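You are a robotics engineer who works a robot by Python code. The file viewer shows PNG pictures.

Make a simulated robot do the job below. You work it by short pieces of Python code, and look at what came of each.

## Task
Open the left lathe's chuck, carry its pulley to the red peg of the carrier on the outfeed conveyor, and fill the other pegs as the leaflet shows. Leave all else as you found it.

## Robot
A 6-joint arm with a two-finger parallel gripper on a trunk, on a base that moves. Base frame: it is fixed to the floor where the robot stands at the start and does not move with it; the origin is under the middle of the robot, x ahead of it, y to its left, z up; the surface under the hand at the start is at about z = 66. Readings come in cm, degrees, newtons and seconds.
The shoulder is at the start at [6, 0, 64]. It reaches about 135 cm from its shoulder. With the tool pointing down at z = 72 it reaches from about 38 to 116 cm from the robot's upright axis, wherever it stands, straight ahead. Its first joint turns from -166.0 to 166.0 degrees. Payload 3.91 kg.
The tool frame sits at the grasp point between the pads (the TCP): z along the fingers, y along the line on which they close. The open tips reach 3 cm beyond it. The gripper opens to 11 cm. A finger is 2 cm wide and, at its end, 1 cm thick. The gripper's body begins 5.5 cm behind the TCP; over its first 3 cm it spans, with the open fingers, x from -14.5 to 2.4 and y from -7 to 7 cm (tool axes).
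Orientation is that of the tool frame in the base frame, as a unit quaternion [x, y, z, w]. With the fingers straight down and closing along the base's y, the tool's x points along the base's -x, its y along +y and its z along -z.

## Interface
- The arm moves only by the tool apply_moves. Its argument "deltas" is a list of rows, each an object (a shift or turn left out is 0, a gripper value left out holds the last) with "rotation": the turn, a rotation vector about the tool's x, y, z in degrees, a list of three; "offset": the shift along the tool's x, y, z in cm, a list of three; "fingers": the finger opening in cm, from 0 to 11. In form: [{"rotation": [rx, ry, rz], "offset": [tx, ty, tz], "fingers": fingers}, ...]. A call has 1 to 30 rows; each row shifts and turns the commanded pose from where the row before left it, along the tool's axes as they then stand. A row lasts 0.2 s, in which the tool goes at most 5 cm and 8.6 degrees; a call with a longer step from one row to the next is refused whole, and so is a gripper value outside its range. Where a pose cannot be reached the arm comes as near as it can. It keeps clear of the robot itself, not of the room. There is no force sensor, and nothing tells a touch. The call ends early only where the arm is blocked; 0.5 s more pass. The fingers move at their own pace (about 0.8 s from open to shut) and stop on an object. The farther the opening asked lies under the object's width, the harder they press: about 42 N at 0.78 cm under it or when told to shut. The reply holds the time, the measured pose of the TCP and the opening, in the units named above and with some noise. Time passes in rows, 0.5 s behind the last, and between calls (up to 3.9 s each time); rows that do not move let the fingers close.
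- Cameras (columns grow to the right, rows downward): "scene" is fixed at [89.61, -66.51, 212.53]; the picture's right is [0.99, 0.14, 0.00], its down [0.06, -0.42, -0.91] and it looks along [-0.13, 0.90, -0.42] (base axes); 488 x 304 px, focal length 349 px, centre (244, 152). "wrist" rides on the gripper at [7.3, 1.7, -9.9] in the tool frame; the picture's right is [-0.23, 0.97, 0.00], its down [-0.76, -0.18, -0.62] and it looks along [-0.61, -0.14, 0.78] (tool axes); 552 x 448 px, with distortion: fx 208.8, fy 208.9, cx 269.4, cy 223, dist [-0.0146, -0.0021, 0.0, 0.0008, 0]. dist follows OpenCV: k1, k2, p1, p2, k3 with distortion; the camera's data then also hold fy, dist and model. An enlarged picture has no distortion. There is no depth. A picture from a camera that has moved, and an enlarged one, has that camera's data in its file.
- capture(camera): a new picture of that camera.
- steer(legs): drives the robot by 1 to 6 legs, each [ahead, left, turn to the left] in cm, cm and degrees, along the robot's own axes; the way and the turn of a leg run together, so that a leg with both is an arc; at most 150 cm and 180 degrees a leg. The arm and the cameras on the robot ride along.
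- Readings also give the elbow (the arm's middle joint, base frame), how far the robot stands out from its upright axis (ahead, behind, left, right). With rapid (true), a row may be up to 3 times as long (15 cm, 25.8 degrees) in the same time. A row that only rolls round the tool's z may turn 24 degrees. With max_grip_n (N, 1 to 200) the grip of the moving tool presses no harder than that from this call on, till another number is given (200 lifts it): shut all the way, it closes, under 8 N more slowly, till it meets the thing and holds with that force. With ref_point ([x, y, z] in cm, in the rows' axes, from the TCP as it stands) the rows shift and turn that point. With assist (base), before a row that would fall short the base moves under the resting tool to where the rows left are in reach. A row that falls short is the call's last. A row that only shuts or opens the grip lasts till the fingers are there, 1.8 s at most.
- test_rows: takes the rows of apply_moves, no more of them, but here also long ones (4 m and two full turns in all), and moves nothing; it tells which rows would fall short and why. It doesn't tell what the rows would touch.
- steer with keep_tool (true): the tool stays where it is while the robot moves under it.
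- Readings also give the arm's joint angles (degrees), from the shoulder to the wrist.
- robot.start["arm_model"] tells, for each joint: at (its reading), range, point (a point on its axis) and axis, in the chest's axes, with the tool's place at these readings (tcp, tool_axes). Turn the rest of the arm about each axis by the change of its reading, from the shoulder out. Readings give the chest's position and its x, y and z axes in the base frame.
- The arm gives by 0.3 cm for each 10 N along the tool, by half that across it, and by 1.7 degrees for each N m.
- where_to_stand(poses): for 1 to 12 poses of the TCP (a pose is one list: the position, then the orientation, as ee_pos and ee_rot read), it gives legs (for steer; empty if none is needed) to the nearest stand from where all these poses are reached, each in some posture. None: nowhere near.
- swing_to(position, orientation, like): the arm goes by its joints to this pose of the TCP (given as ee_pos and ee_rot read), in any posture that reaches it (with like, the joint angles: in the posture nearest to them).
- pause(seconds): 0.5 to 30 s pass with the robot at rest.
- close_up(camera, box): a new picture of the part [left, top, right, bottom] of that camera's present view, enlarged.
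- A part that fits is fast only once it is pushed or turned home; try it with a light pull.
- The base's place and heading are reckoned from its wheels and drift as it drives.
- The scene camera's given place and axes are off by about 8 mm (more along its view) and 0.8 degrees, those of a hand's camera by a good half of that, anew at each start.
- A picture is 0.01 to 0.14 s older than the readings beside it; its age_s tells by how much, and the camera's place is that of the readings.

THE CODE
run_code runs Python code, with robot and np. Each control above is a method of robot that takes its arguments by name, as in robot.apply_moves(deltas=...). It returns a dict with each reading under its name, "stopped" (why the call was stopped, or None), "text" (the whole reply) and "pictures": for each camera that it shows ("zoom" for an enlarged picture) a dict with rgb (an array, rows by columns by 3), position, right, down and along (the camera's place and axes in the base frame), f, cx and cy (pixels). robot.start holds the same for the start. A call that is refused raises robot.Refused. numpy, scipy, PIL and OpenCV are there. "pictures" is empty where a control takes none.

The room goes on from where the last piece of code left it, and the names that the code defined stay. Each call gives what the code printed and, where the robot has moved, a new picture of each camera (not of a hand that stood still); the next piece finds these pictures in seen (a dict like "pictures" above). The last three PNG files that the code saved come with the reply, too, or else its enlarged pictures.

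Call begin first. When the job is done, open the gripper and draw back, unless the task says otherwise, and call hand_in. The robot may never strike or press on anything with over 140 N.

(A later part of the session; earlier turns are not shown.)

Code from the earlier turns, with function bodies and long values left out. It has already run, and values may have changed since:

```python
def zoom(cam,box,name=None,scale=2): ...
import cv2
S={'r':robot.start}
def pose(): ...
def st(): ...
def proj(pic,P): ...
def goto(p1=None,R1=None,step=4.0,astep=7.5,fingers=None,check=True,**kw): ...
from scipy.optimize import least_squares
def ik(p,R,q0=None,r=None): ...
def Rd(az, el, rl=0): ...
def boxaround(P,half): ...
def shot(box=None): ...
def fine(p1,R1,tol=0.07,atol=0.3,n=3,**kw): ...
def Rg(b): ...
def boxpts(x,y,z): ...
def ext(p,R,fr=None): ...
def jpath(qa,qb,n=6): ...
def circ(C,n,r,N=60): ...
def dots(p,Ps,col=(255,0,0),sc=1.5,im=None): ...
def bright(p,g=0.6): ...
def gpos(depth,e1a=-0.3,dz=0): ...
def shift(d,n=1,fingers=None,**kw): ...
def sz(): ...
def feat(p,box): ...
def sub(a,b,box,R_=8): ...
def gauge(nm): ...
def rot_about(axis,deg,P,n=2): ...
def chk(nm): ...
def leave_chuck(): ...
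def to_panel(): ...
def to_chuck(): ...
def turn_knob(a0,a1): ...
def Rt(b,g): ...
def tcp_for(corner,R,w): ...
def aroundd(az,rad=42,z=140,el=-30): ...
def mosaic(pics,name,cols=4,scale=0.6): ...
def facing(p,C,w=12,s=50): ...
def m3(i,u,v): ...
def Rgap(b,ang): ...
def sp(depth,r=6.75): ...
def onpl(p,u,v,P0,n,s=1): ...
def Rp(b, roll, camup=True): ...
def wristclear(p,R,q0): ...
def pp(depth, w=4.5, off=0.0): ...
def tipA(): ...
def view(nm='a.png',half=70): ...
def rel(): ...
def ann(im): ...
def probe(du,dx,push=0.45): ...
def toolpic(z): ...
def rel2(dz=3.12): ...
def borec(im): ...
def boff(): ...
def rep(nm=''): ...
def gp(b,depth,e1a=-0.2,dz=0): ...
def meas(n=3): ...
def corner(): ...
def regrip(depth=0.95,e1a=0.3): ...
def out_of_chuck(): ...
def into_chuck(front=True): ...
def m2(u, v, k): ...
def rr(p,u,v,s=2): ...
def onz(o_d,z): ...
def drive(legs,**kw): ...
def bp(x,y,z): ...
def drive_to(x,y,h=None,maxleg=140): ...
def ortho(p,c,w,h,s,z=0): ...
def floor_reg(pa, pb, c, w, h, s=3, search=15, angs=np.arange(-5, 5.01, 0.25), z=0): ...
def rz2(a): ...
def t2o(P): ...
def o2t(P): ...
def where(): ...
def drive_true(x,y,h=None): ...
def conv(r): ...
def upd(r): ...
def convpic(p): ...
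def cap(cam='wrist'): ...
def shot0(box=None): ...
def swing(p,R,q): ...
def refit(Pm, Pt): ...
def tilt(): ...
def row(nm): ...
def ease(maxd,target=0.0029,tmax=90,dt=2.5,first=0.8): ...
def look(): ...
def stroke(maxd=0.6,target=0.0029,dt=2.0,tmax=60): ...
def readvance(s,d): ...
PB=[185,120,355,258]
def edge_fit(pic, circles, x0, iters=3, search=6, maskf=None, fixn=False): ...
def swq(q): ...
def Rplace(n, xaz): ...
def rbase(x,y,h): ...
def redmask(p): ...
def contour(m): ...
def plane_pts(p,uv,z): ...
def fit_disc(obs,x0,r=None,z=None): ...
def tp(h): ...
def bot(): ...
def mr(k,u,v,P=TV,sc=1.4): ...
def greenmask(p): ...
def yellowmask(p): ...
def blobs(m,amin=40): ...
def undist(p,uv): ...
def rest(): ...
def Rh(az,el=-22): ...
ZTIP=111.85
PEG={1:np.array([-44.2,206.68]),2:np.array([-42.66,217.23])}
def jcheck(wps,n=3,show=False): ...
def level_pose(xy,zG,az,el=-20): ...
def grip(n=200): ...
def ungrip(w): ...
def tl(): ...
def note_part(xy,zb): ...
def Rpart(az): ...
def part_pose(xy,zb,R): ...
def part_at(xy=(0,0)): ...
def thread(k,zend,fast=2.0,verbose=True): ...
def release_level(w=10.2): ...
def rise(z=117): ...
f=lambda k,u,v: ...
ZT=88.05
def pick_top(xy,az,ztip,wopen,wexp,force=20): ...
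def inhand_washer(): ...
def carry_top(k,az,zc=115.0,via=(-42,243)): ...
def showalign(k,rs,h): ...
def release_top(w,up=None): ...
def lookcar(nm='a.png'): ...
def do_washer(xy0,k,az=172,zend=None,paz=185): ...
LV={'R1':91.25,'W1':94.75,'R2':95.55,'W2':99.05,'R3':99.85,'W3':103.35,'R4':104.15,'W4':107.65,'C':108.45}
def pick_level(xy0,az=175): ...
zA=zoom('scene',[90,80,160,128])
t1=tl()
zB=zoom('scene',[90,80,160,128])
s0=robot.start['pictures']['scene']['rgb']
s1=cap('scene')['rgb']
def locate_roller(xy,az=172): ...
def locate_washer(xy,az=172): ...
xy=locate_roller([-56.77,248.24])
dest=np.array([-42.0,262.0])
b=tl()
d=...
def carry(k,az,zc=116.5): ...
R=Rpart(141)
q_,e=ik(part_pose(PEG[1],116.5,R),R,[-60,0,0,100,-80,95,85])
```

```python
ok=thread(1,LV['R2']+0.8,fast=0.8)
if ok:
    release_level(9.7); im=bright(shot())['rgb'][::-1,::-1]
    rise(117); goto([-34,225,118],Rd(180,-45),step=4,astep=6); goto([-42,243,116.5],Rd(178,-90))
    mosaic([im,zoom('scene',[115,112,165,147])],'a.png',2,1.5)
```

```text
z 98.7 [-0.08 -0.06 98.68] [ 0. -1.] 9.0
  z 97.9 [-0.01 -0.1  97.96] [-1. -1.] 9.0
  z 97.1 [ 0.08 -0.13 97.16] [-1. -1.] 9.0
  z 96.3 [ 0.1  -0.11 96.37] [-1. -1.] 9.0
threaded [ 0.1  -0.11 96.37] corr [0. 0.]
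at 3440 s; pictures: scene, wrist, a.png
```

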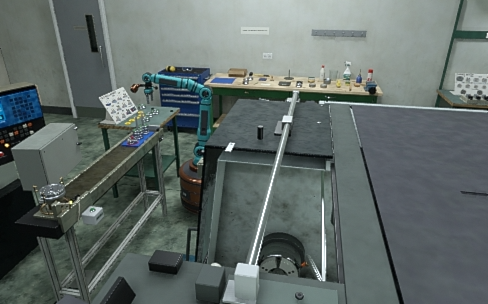

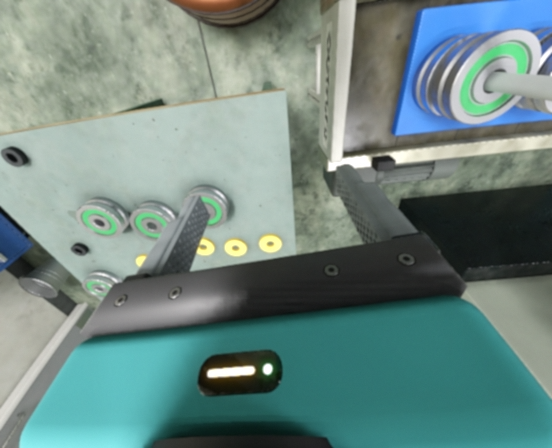

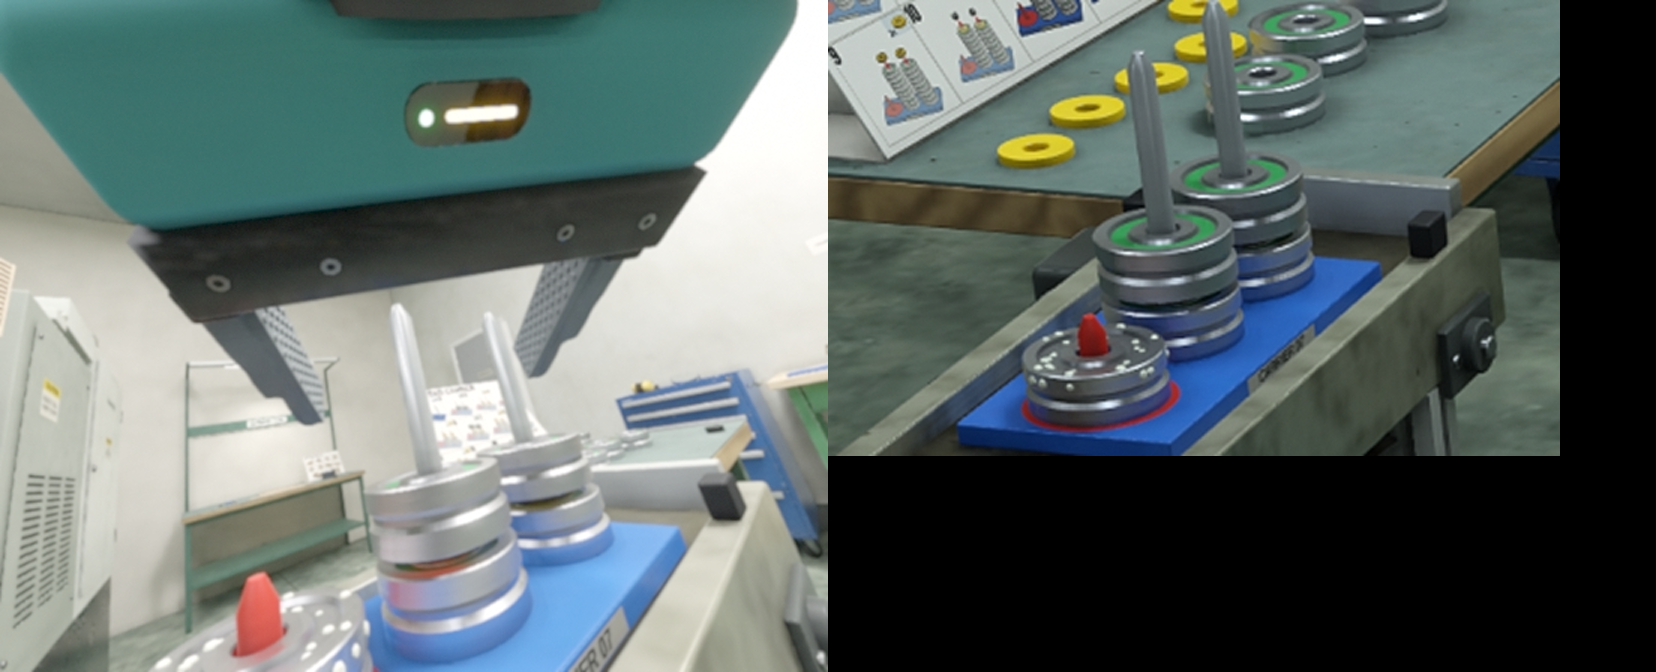

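```python
LF0=np.array([-78.55,247.5,88.7]); Lu=np.array([0.171,0.985,0]); Ln=np.array([-0.985,0.171,0])
HP=np.array([[x,y,z] for (xs,ys,zs) in [((-15.5,-9.5),(-5,5),(-15.5,-6.5)),((-4.8,2.8),(-7,7),(-12,-5.5)),((6,9.7),(-0.3,3.6),(-13,-9.8))] for x in np.linspace(*xs,4) for y in np.linspace(*ys,6) for z in np.linspace(*zs,3)])
def leafclear(p,R,w=7.2,slope=52):
    F=np.array([[x,s*(w/2+t),z] for x in(-1,1) for s in(-1,1) for t,z in [(0,3.12),(1,3.12),(1.7,0.2),(1.7,-5)]])
    P=p+R.apply(np.vstack([HP,F]))-LF0; u=P@Lu; c,s=np.cos(np.radians(slope)),np.sin(np.radians(slope))
    a=(P@Ln)*c+P[:,2]*s; d=-(P@Ln)*s+P[:,2]*c
    du=np.maximum(np.maximum(-u,u-41.7),0); da=np.maximum(np.maximum(-a-0.8,a-31.5),0)
    out=np.hypot(du,da); return np.where(out>0,np.hypot(out,np.maximum(d,0)),d).min().round(1)
print('near miss',leafclear(np.array([-71.6,252.5,92.73]),Rd(172,-90),0))
for xy in [(-69.96,249.88),(-68.99,258.83)]:
    R=Rd(262,-90); print(leafclear(np.array([*xy,91.3]),R),leafclear(np.array([*xy,97.5])-R.apply([3.5,0,0]),R))
do_washer([-69.96,249.88],1,az=262)
do_washer([-68.99,258.83],2,az=262); lookcar()
```

```text
near miss -1.1
2.9 6.3
2.4 5.8
washer [-69.88 249.71  88.73   2.8 ] [-69.88 249.71  88.45   0.91] 0.007
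err [-0.05 -0.03 -0.16] [-0.09 -0.08 -0.11] w 7.17
w 5.48 z 91.52
in hand [-0.    0.06  3.47] [0. 0. 1.]
hole in hand [ 0.16 -0.07  0.95] was [-0.    0.    3.47]
joints [[3.0, 14.0, 76.0, -0.0, 90.0, -85.0], [-4.0, -11.0, 89.0, -0.0, 102.0, -1.0], [-40.0, 4.0, 75.0, -0.0, 101.0, 34.0]] max step 7
err [-0.19 -0.15 -0.01] [ 0.02 -0.24 -0.06] w 5.43
part [  0.17   0.15 112.46] [-26.1 -14.7]
threaded [  0.07   0.04 104.17] corr [-0.08 -0.03]
washer [-69.08 258.65  88.73   2.79] [-69.07 258.65  88.45   0.9 ] 0.009
err [ 0.02  0.13 -0.12] [ 0.32 -0.01 -0.12] w 7.23
w 5.46 z 91.32
in hand [ 0.23 -0.05  3.27] [-0. -0.  1.]
hole in hand [ 0.29 -0.04  0.95] was [0.23 0.   3.27]
joints [[10.0, 14.0, 76.0, -0.0, 90.0, -92.0], [-4.0, -11.0, 89.0, -0.0, 102.0, -1.0], [-32.0, -3.0, 83.0, -0.0, 100.0, 27.0]] max step 8
err [ 0.1  -0.02  0.1 ] [-0.15  0.46 -0.06] w 5.47
part [ -0.08   0.03 112.35] [-25.5  -9.6]
threaded [  0.03   0.04 104.12] corr [ 0.18 -0.01]
at 3504 s; pictures: scene, wrist, a.png
```

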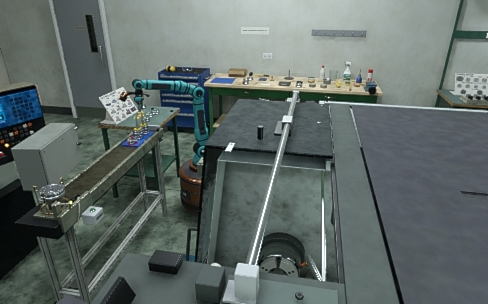

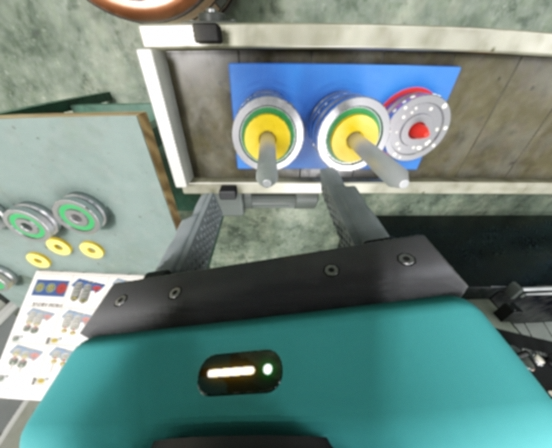

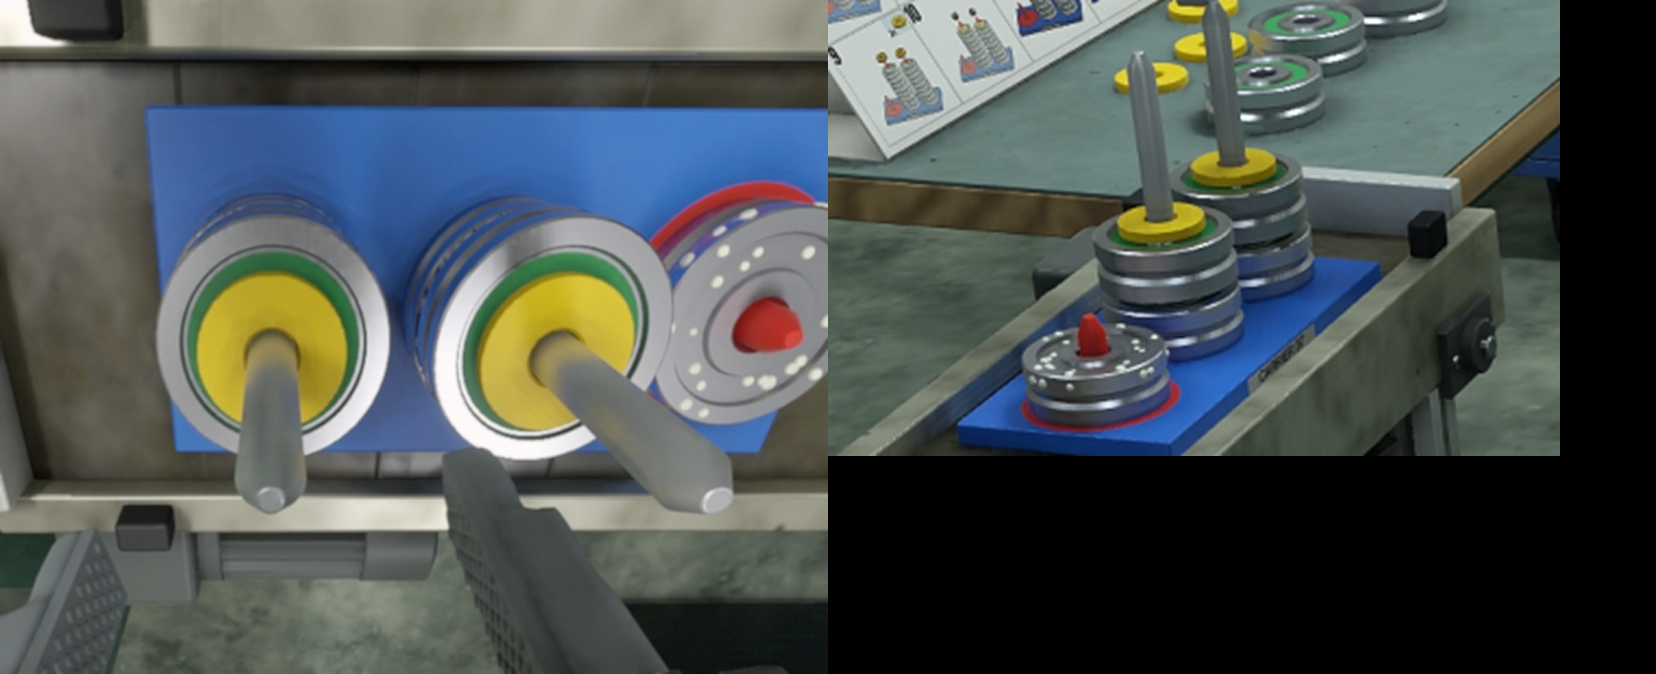

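```python
import inspect
print(pose()[0], S['r']['width'], LV)
goto([-42,243,116.5],Rd(178,-90))
xy=locate_roller([-55.15,260.0],172); print(xy)
mosaic([bright(S['z'],0.8),bright(shot(),0.8)],'a.png',2,1.0)
```

```text
[-42.83 217.22 116.25] 7.56 {'R1': 91.25, 'W1': 94.75, 'R2': 95.55, 'W2': 99.05, 'R3': 99.85, 'W3': 103.35, 'R4': 104.15, 'W4': 107.65, 'C': 108.45}
roller [-55.08 259.85  91.2    3.3 ] [-55.07 259.85  91.2    2.4 ] 0.005
[-55.07 259.85]
at 3510 s; pictures: scene, wrist, a.png
```

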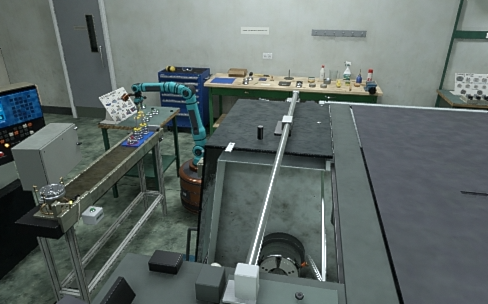

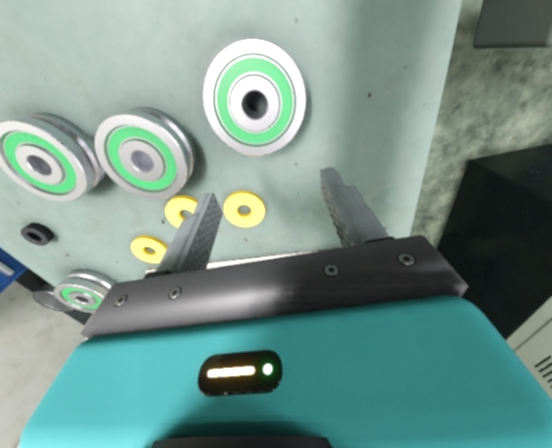

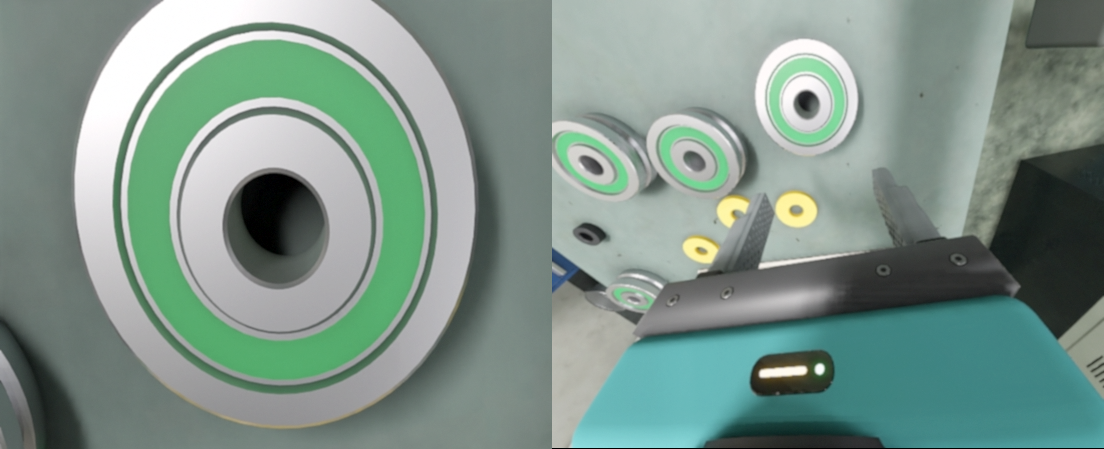

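```python
R=Rd(172,-90); print(leafclear(np.array([xy[0],xy[1],ZT+2.1+3.12]),R,10.3))
pick_top(xy,172,ZT+2.1,10.4,9.0,force=200)
rest(); print(S['B'],S['n'],S['r']['width'])
G=shot(); mosaic([bright(G,0.8),bright(shot(PB),0.8)],'a.png',2,1.0)
```

```text
11.0
err [-0.09 -0.15 -0.07] [ 0.11 -0.24 -0.3 ] w 10.35
w 8.98 z 93.27
in hand [0.15 0.17 5.22] [ 0. -0.  1.]
[0.15 0.   5.22] [0. 0. 1.] 8.98
at 3516 s; pictures: scene, wrist, a.png
```

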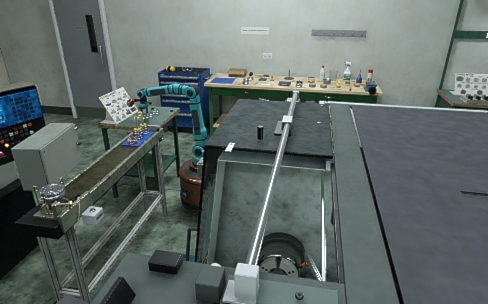

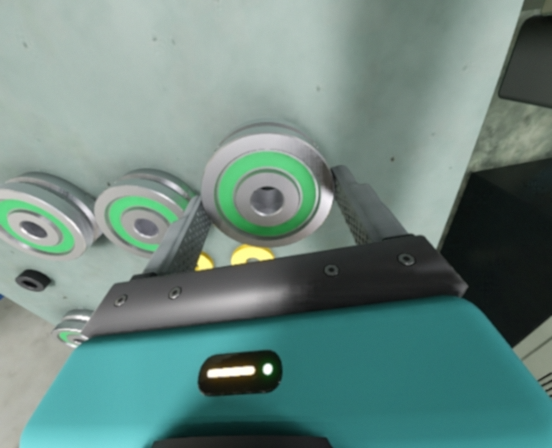

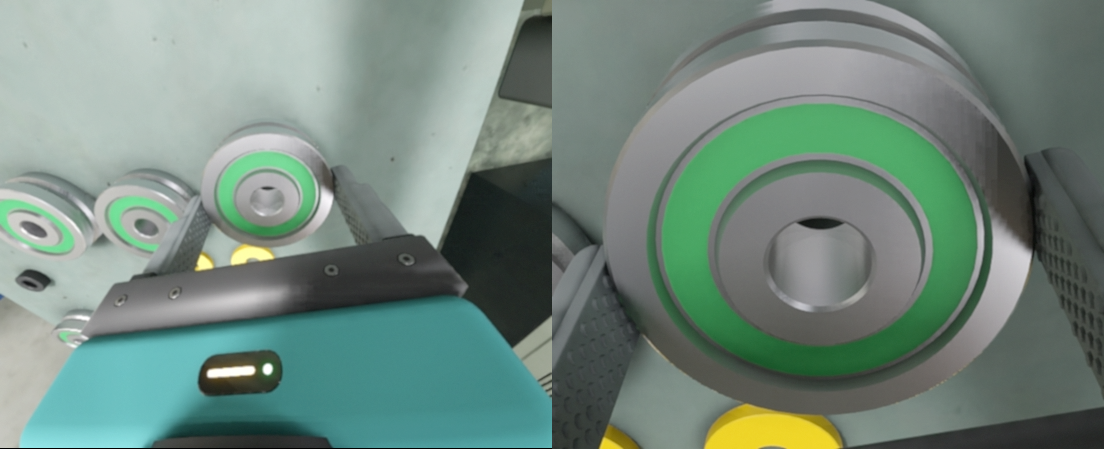

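```python
def inhand_roller():
    G=toolpic(shot(PB)); zt=S['B'][2]-3.15; c0=proj(G,[S['B'][0],0,zt])[0]
    m=cv2.morphologyEx(greenmask(G),cv2.MORPH_OPEN,np.ones((9,9),np.uint8))
    c,k=min(blobs(m,8000),key=lambda b:np.linalg.norm(b[0].mean(0)-c0))
    out=[]
    for cc,r in ((c,3.3),(k,2.4)):
        P=plane_pts(G,cc,zt)[:,:2]
        s=least_squares(lambda x:np.linalg.norm(P-x[:2],axis=1)-x[2],[0,0,r],loss='cauchy',f_scale=0.03)
        out.append(s.x); print('ring in hand',s.x.round(2),np.median(np.abs(s.fun)).round(3))
    S['G']=G
    return out
o=inhand_roller(); print(S['B'])
```

```text
ring in hand [-0.01 -0.05  3.33] 0.007
ring in hand [-0.   -0.02  2.38] 0.006
[0.15 0.   5.22]
at 3516 s; pictures: 3832_zoom.png
```

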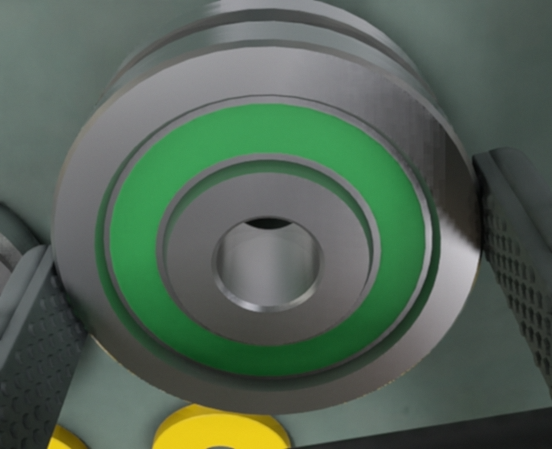

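```python
S['B'][0]=0.02
R=Rpart(262); R0=pose()[1]
jcheck([(part_pose(part_at(),101,R0),R0),(part_pose((-42,243),115,R),R),(part_pose(PEG[1],114,R),R),(part_pose(PEG[1],102,R),R)])
print(S['r']['joint angles'],[j['range'] for j in robot.start['arm_model']['joints']] if 'joints' in robot.start['arm_model'] else robot.start['arm_model'].keys())
```

```text
joints [[14.0, 1.0, 90.0, 0.0, 89.0, -6.0], [-4.0, -11.0, 87.0, 0.0, 104.0, -79.0], [-40.0, 5.0, 72.0, 0.0, 103.0, -43.0], [-40.0, 2.0, 88.0, 0.0, 90.0, -43.0]] max step 5
[13.6, 0.7, 0.0, 100.5, 0.2, 78.5, -6.4] dict_keys(['at', 'range', 'point', 'axis', 'slides', 'tcp', 'tool_axes'])
at 3516 s; pictures: none, as the robot has not moved
```

```python
carry_top(1,262); rest()
o=inhand_roller()
mosaic([bright(shot(),0.8),bright(S['G'],0.8)],'a.png',2,1.0)
```

```text
joints [[14.0, 1.0, 90.0, 0.0, 89.0, -6.0], [-4.0, -11.0, 87.0, 0.0, 104.0, -79.0], [-40.0, 5.0, 72.0, 0.0, 103.0, -43.0]] max step 5
err [-0.01 -0.01  0.02] [0.13 0.02 0.05] w 8.98
part [  0.01  -0.   112.43] [-30.  -16.9]
ring in hand [ 0.17 -0.04  3.32] 0.008
ring in hand [ 0.14 -0.04  2.39] 0.006
at 3526 s; pictures: scene, wrist, a.png
```

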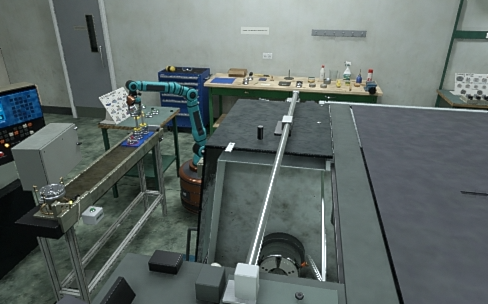

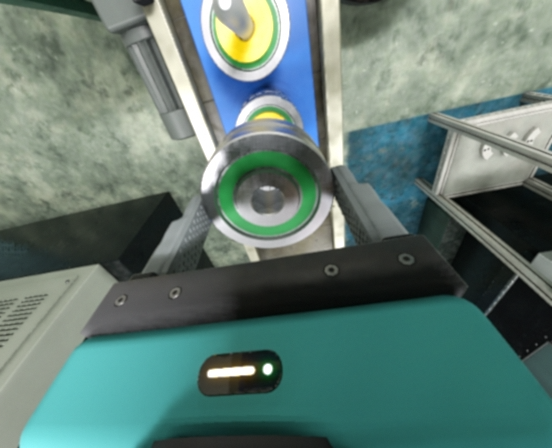

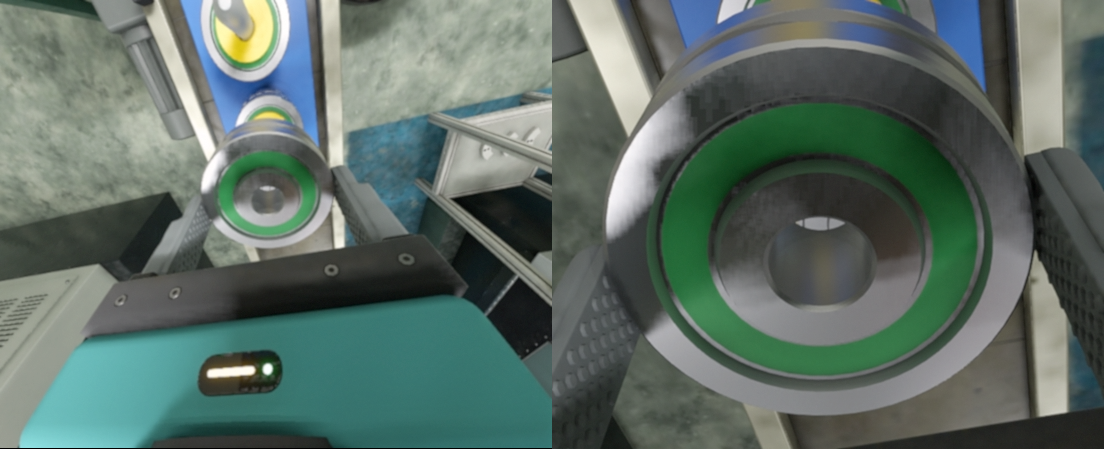

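```python
ok=thread(1,ZTIP-9.7,fast=1.2,verbose=True); print(ok)
mosaic([bright(shot(),0.8),bright(shot(PB),0.8)],'a.png',2,1.0)
```

```text
z 111.7 [  0.12   0.09 111.99] [0. 0.] 8.98
  z 111.0 [ -0.05   0.13 111.14] [ 1. -1.] 8.98
  z 110.3 [ -0.03  -0.01 110.58] [ 2. -3.] 8.98
    give [ 0.05 -0.07] [ 1. -3.]
  z 109.6 [  0.12  -0.   109.82] [ 1. -1.] 8.98
  z 108.9 [ -0.01  -0.05 109.05] [ 1. -3.] 8.98
    give [ 0.03 -0.07] [ 1. -2.]
  z 108.2 [  0.14  -0.06 108.35] [-1. -2.] 8.98
  z 107.5 [  0.06   0.09 107.61] [ 1. -3.] 8.98
    give [ 0.03 -0.07] [ 1. -3.]
  z 106.3 [  0.23  -0.03 106.41] [-1. -1.] 8.98
  z 105.1 [  0.23  -0.26 105.11] [1. 0.] 8.98
  z 103.9 [  0.1    0.03 103.99] [0. 0.] 8.98
  z 102.7 [  0.15   0.02 102.8 ] [1. 1.] 8.98
  z 102.1 [  0.07   0.01 102.26] [0. 0.] 8.98
threaded [  0.07   0.01 102.26] corr [ 0.11 -0.22]
True
at 3535 s; pictures: scene, wrist, a.png
```

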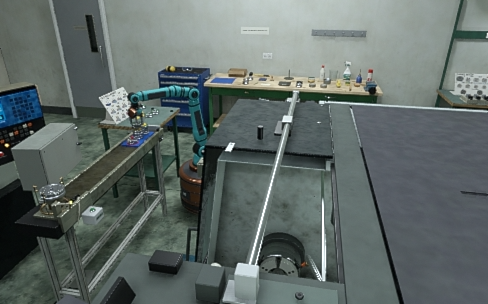

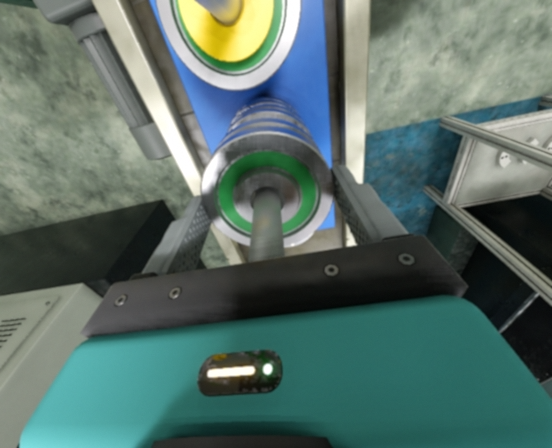

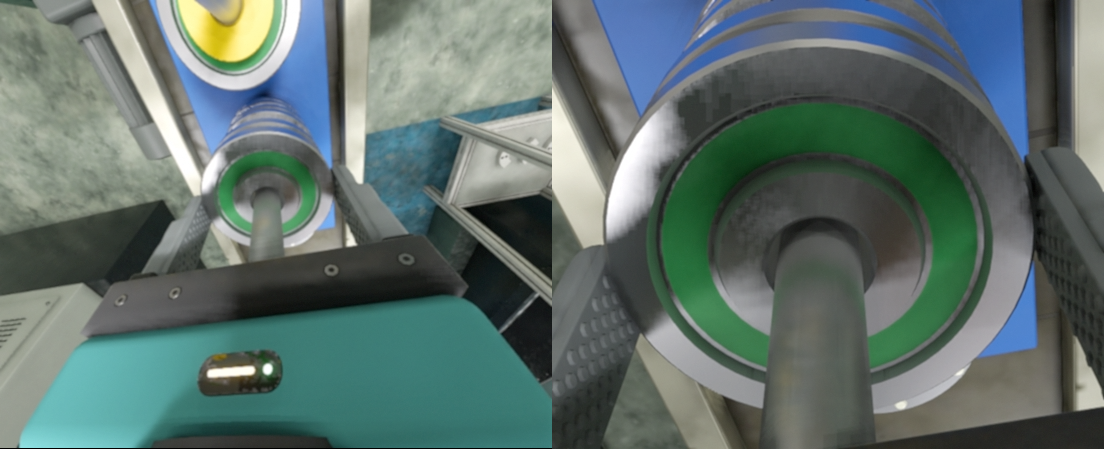

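```python
release_top(10.3)
goto([-42,228,117],Rd(215,-90)); rest()
lookcar()
```

```text
at 3540 s; pictures: scene, wrist, a.png
```

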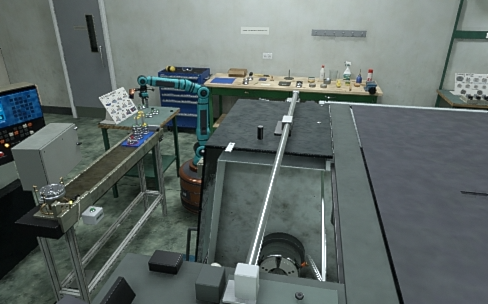

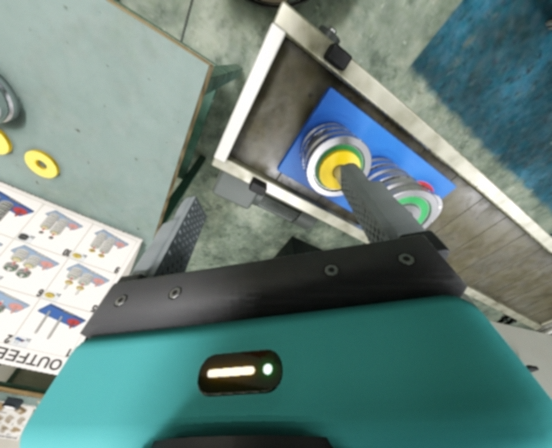

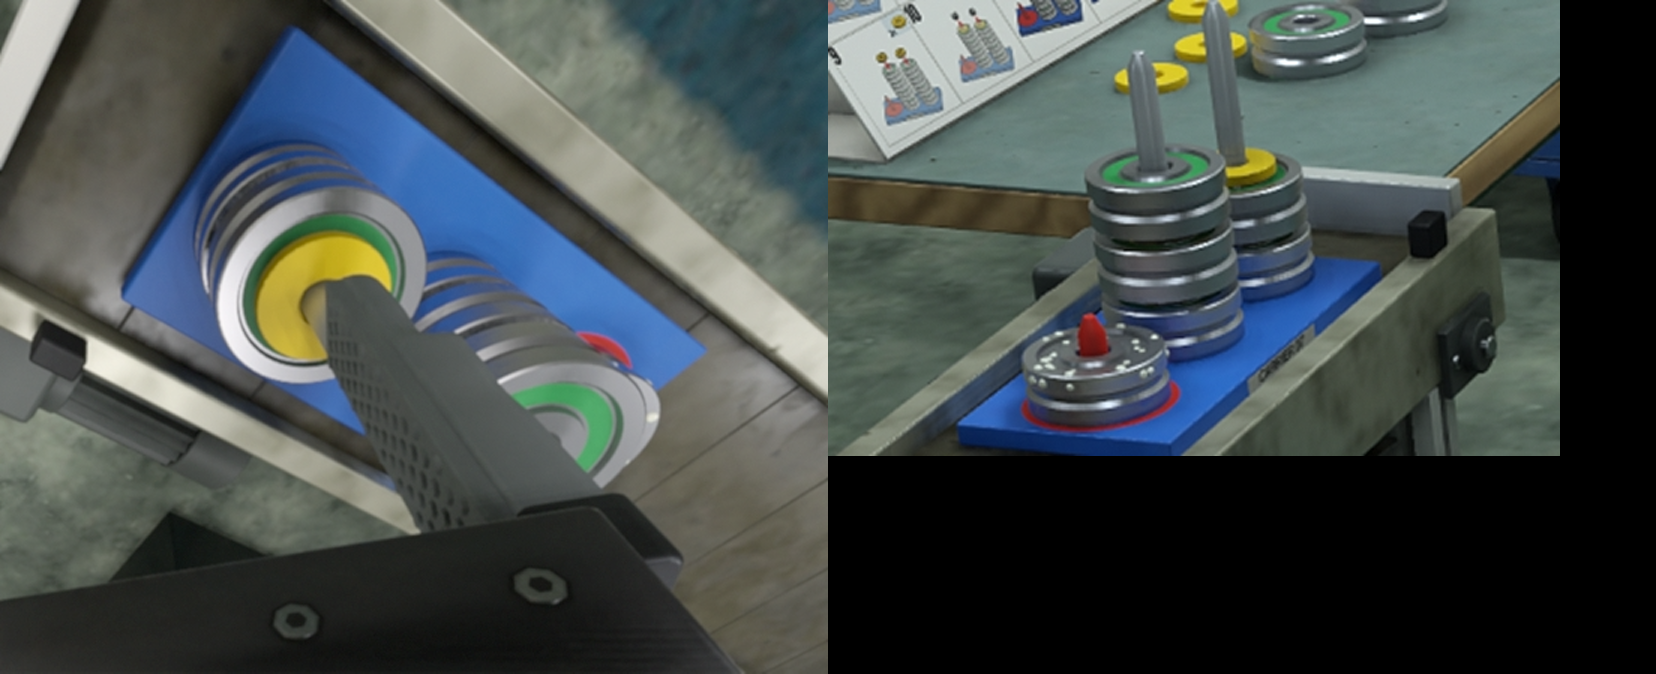

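```python
goto([-42,243,116.5],Rd(215,-90))
xy=locate_roller([-55.56,272.75],215); print(xy)
R=Rd(215,-90); print('leaf',leafclear(np.array([xy[0],xy[1],ZT+2.1+3.12]),R,10.3))
mosaic([bright(S['z'],0.8),bright(shot(),0.8)],'a.png',2,1.0)
```

```text
roller [-55.65 272.66  91.2    3.31] [-55.64 272.66  91.2    2.4 ] 0.005
[-55.65 272.66]
leaf 9.8
at 3545 s; pictures: scene, wrist, a.png
```

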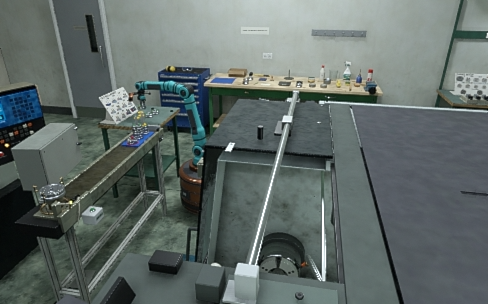

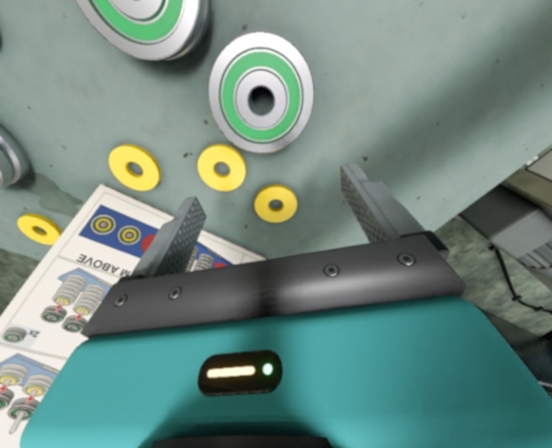

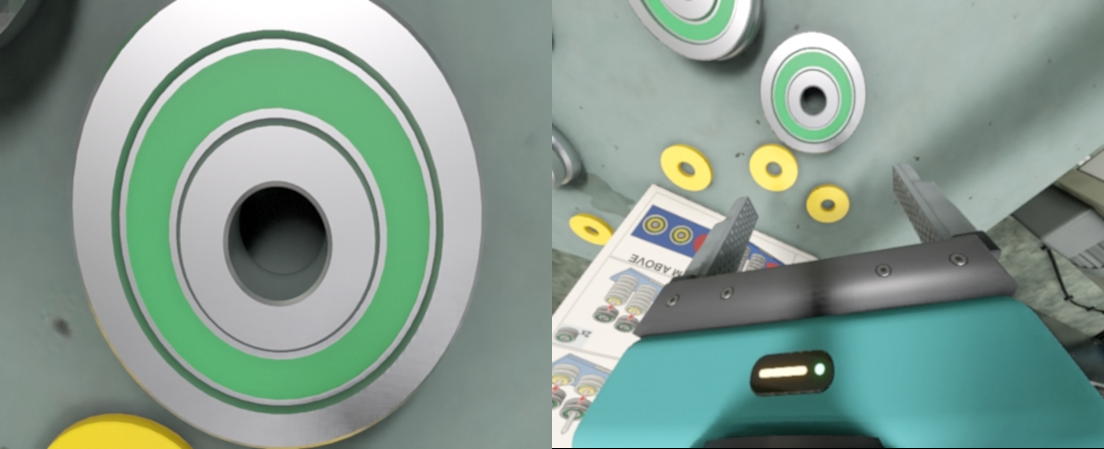

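```python
pick_top(xy,215,ZT+2.1,10.4,9.0,force=200); rest()
o=inhand_roller(); cx=(o[0][0]+o[1][0])/2
assert abs(cx-S['B'][0])<0.4 and abs(o[0][2]-3.32)<0.06
S['B'][0]=cx; G1=S['G']
carry_top(2,262); rest()
mosaic([bright(G1,0.8),bright(shot(PB),0.8)],'a.png',2,1.0)
```

```text
err [-0.01  0.27 -0.07] [-0.07 -0.14  0.  ] w 10.38
w 8.99 z 93.3
in hand [ 0.09 -0.27  5.25] [0. 0. 1.]
ring in hand [ 0.3  -0.08  3.29] 0.008
ring in hand [ 0.26 -0.06  2.4 ] 0.006
joints [[24.0, 5.0, 85.0, 0.0, 89.0, -59.0], [-4.0, -11.0, 87.0, 0.0, 104.0, -78.0], [-32.0, -3.0, 80.0, 0.0, 102.0, -50.0]] max step 4
err [-0.09  0.04 -0.04] [ 0.03 -0.06  0.04] w 8.99
part [  0.08  -0.04 112.49] [-25.4 -10.6]
at 3560 s; pictures: scene, wrist, a.png
```

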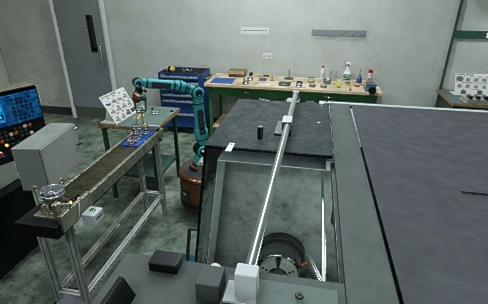

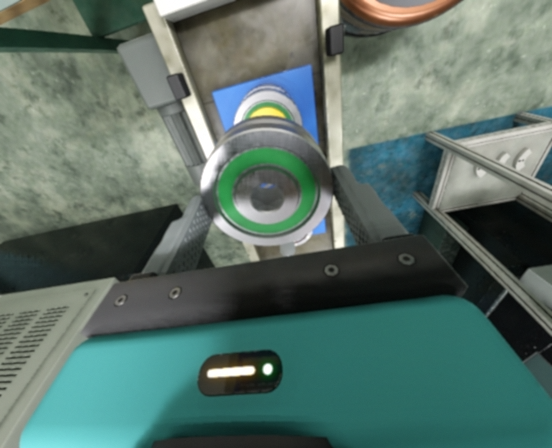

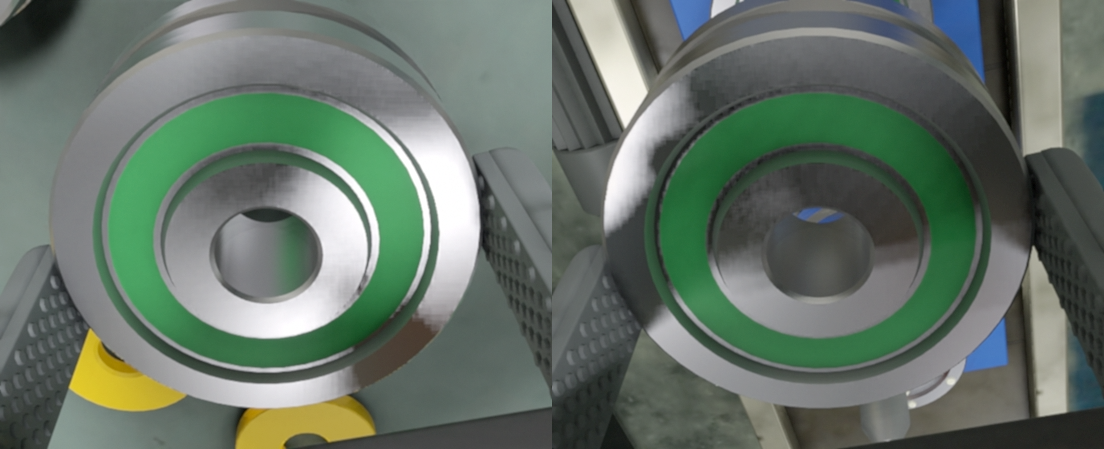

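```python
ok=thread(2,ZTIP-9.7,fast=1.2,verbose=True); print(ok)
a=bright(shot(),0.8)
if ok:
    release_top(10.3); goto([-42,235,117],Rd(230,-90)); rest()
mosaic([a,zoom('scene',[115,112,165,147])],'a.png',2,1.3)
```

```text
z 111.8 [  0.15  -0.22 111.82] [0. 0.] 8.99
  z 111.1 [  0.04  -0.18 111.21] [0. 0.] 8.99
  z 110.4 [  0.02  -0.15 110.56] [-0.  2.] 8.99
  z 109.7 [ -0.01  -0.11 109.87] [-0.  1.] 8.99
  z 109.0 [ -0.02  -0.04 109.24] [-0.  1.] 8.99
  z 108.3 [ -0.03  -0.02 108.46] [2. 3.] 8.99
    give [0.04 0.08] [-0.  1.]
  z 107.6 [  0.07  -0.18 107.69] [-0.  1.] 8.99
  z 106.4 [  0.18  -0.16 106.51] [0. 0.] 8.99
  z 105.2 [  0.02   0.01 105.3 ] [-0.  1.] 8.99
  z 104.0 [  0.21  -0.05 104.08] [0. 0.] 8.99
  z 102.8 [  0.21   0.02 102.86] [-0.  2.] 8.99
  z 102.1 [  0.13  -0.08 102.16] [1. 0.] 8.99
threaded [  0.13  -0.08 102.16] corr [0.04 0.08]
True
at 3574 s; pictures: scene, wrist, a.png
```

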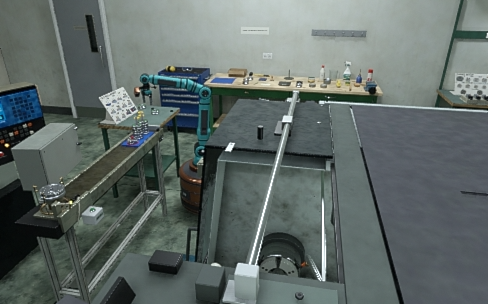

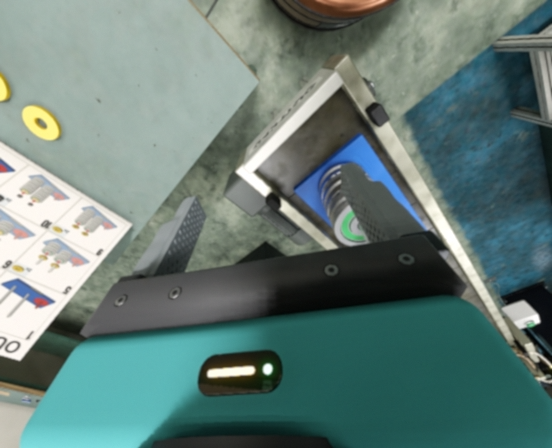

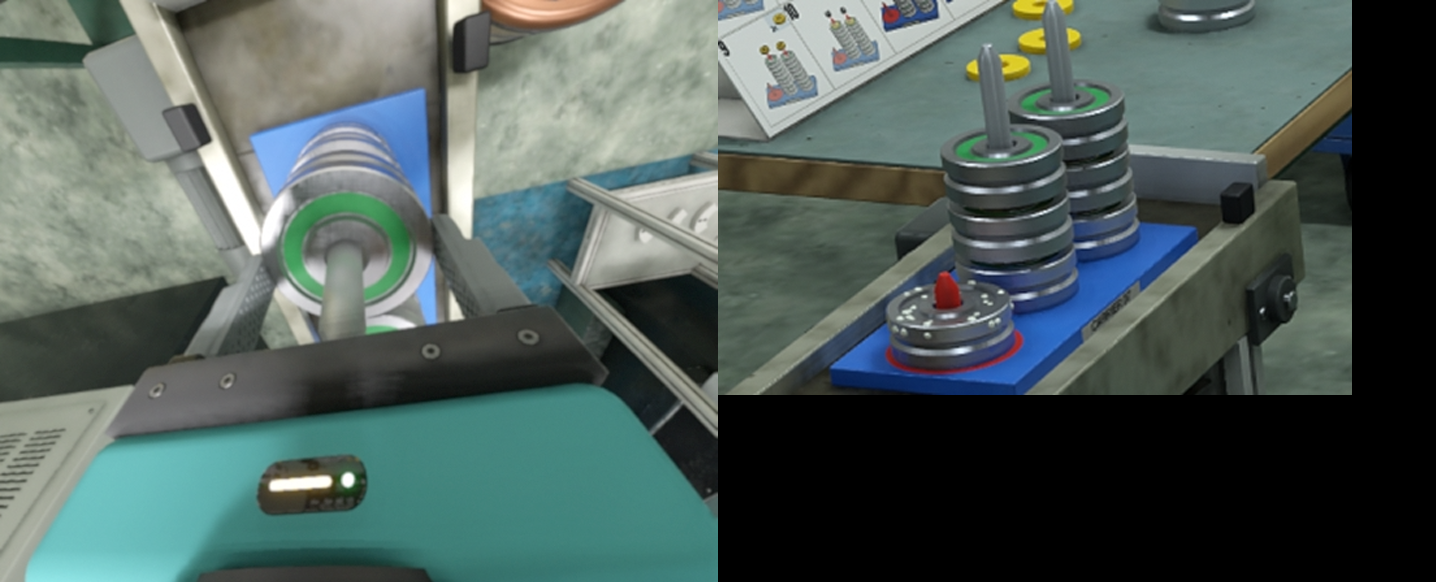

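```python
for xy0 in [(-66.61,266.7),(-64.29,274.5)]:
    for az in (172,215,240,262):
        R=Rd(az,-90); print(xy0,az,leafclear(np.array([*xy0,ZT+3.27]),R),leafclear(np.array([*xy0,97.5])-R.apply([3.5,0,0]),R))
ok=do_washer([-66.61,266.7],1,az=255,paz=200); print(ok)
lookcar()
```

```text
(-66.61, 266.7) 172 -0.0 1.0
(-66.61, 266.7) 215 0.9 2.7
(-66.61, 266.7) 240 3.3 5.6
(-66.61, 266.7) 262 3.4 6.6
(-64.29, 274.5) 172 0.7 1.8
(-64.29, 274.5) 215 1.6 3.5
(-64.29, 274.5) 240 4.3 6.3
(-64.29, 274.5) 262 4.3 7.4
washer [-66.54 266.6   88.73   2.79] [-66.53 266.6   88.45   0.91] 0.008
err [-0.11 -0.02 -0.13] [ 0.41  0.04 -0.33] w 7.18
w 5.48 z 91.3
in hand [ 0.02 -0.01  3.25] [ 0.01 -0.    1.  ]
hole in hand [0.15 0.04 0.94] was [0.02 0.   3.25]
joints [[16.0, 13.0, 77.0, 1.0, 89.0, -92.0], [-4.0, -11.0, 90.0, 0.0, 101.0, -16.0], [-40.0, 4.0, 75.0, -0.0, 101.0, 19.0]] max step 7
err [ 0.01 -0.25 -0.22] [0.14 0.19 0.46] w 5.46
part [  0.     0.24 112.67] [-27.2 -13.7]
threaded [  0.06  -0.02 104.1 ] corr [ 0.33 -0.01]
True
at 3608 s; pictures: scene, wrist, a.png
```

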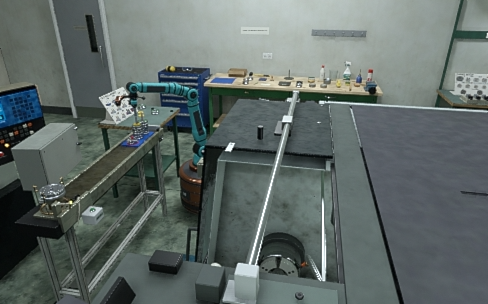

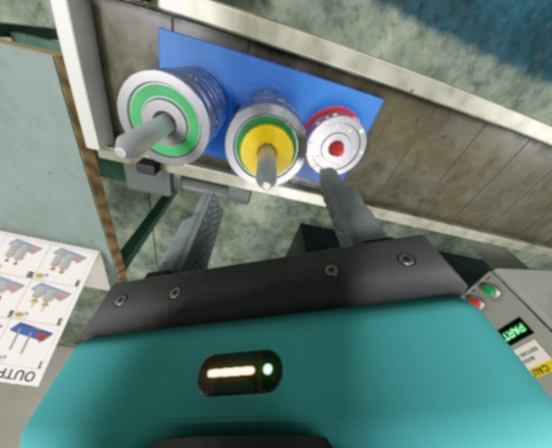

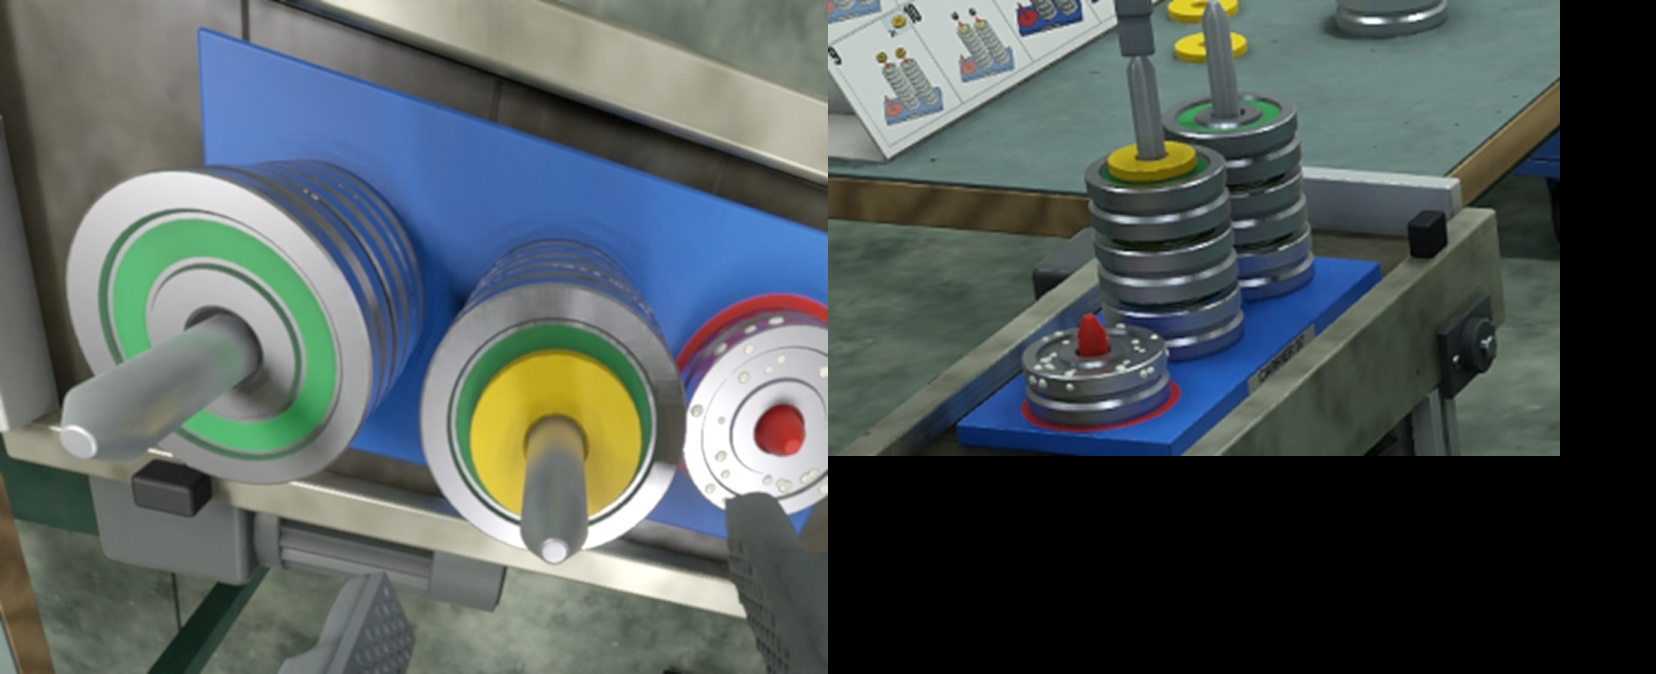

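```python
ok=do_washer([-64.29,274.5],2,az=255,paz=200); print(ok)
lookcar()
```

```text
washer [-64.25 274.4   88.73   2.8 ] [-64.25 274.4   88.45   0.91] 0.007
err [-0.01 -0.02  0.03] [ 0.29 -0.36  0.4 ] w 7.13
w 5.49 z 91.29
in hand [-0.08 -0.11  3.24] [ 0.01 -0.    1.  ]
hole in hand [ 0.13 -0.01  0.93] was [-0.08  0.    3.24]
joints [[23.0, 14.0, 76.0, 0.0, 90.0, -98.0], [-4.0, -11.0, 90.0, 0.0, 101.0, -16.0], [-32.0, -3.0, 83.0, -0.0, 100.0, 12.0]] max step 7
err [ 0.06 -0.12  0.14] [0.15 0.03 0.11] w 5.44
part [ -0.06   0.11 112.31] [-24.5  -8.5]
threaded [  0.17   0.1  104.1 ] corr [ 0.1  -0.02]
True
at 3642 s; pictures: scene, wrist, a.png
```

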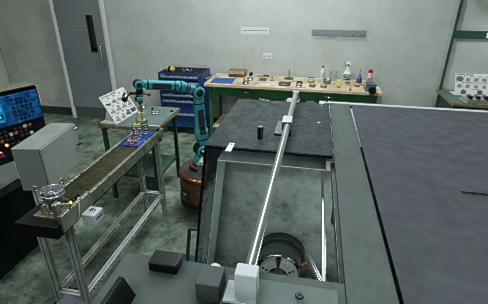

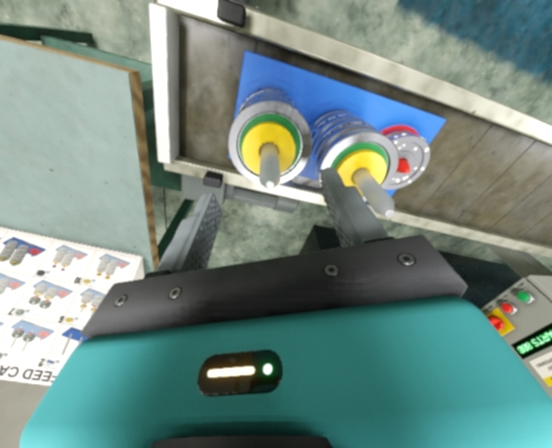

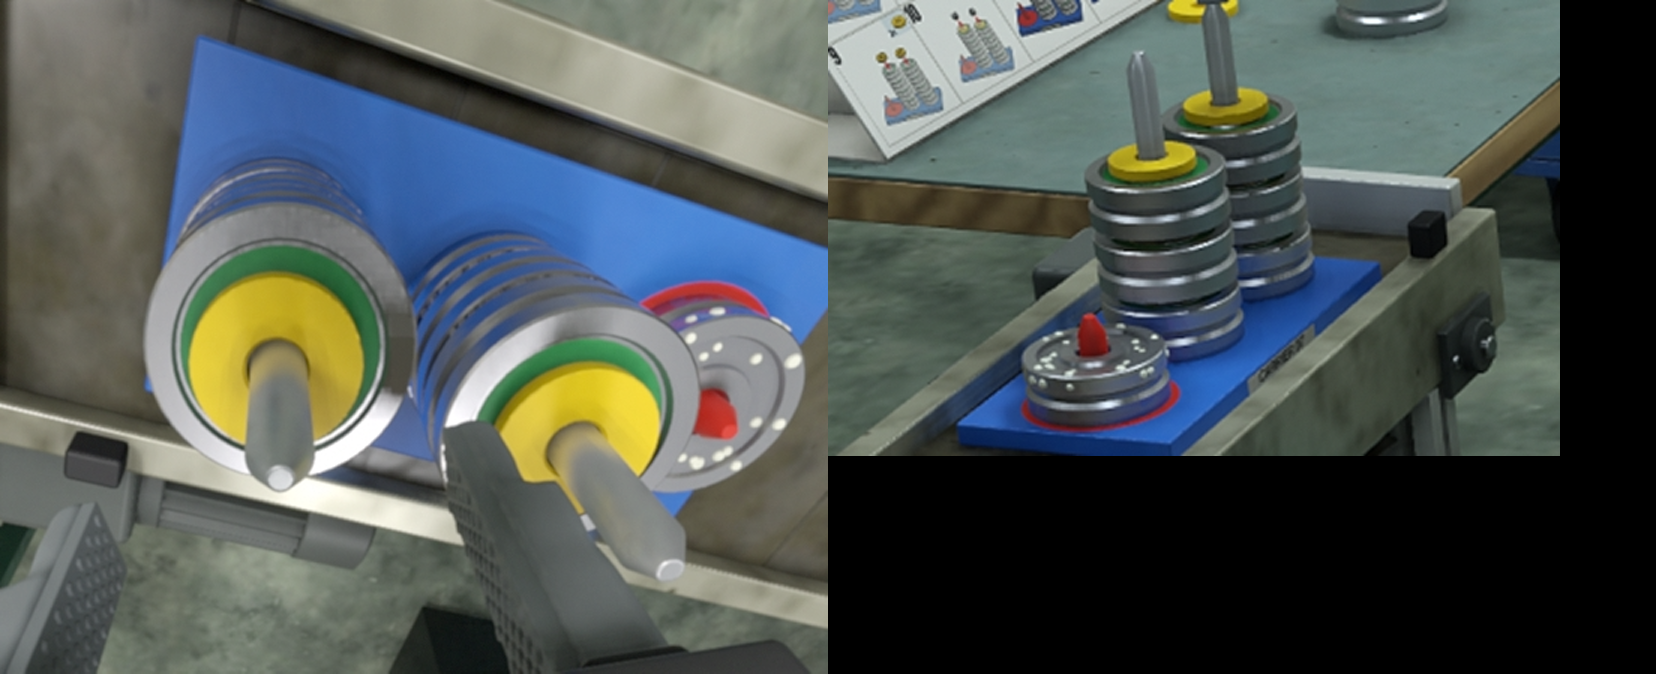

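```python
def fetch_roller(xy0,az,k):
    goto([-42,243,116.5],Rd((az+200)/2,-90))
    R=Rd(az,-90); lc=min(leafclear(np.array([xy0[0],xy0[1],ZT+2.1+3.12]),R,10.3),leafclear(np.array([xy0[0],xy0[1],101.5])-R.apply([4.5,0,0]),R,10.3)); print('leaf',lc); assert lc>2
    xy=locate_roller(xy0,az)
    pick_top(xy,az,ZT+2.1,10.4,9.0,force=200); rest()
    o=inhand_roller(); cx=(o[0][0]+o[1][0])/2
    assert abs(cx-S['B'][0])<0.4 and abs(o[0][2]-3.32)<0.07
    S['B'][0]=cx; G1=S['G']
    carry_top(k,262); rest()
    mosaic([bright(G1,0.8),bright(shot(PB),0.8)],'a.png',2,1.0)
fetch_roller([-51.8,283.3],215,1)
```

```text
leaf 11.3
roller [-51.79 283.1   91.2    3.31] [-51.78 283.09  91.2    2.4 ] 0.005
err [ 0.   -0.07  0.06] [ 0.03 -0.11  0.12] w 10.46
w 8.99 z 93.48
in hand [0.07 0.   5.43] [ 0. -0.  1.]
ring in hand [ 0.1  -0.17  3.31] 0.007
ring in hand [ 0.06 -0.16  2.41] 0.007
joints [[34.0, 7.0, 83.0, -0.0, 90.0, -69.0], [-4.0, -11.0, 87.0, 0.0, 104.0, -78.0], [-40.0, 5.0, 72.0, -0.0, 103.0, -42.0]] max step 4
err [ 0.01  0.08 -0.05] [-0.31 -0.14 -0.28] w 8.99
part [ -0.02  -0.05 112.5 ] [-30.9 -18. ]
at 3665 s; pictures: scene, wrist, a.png
```

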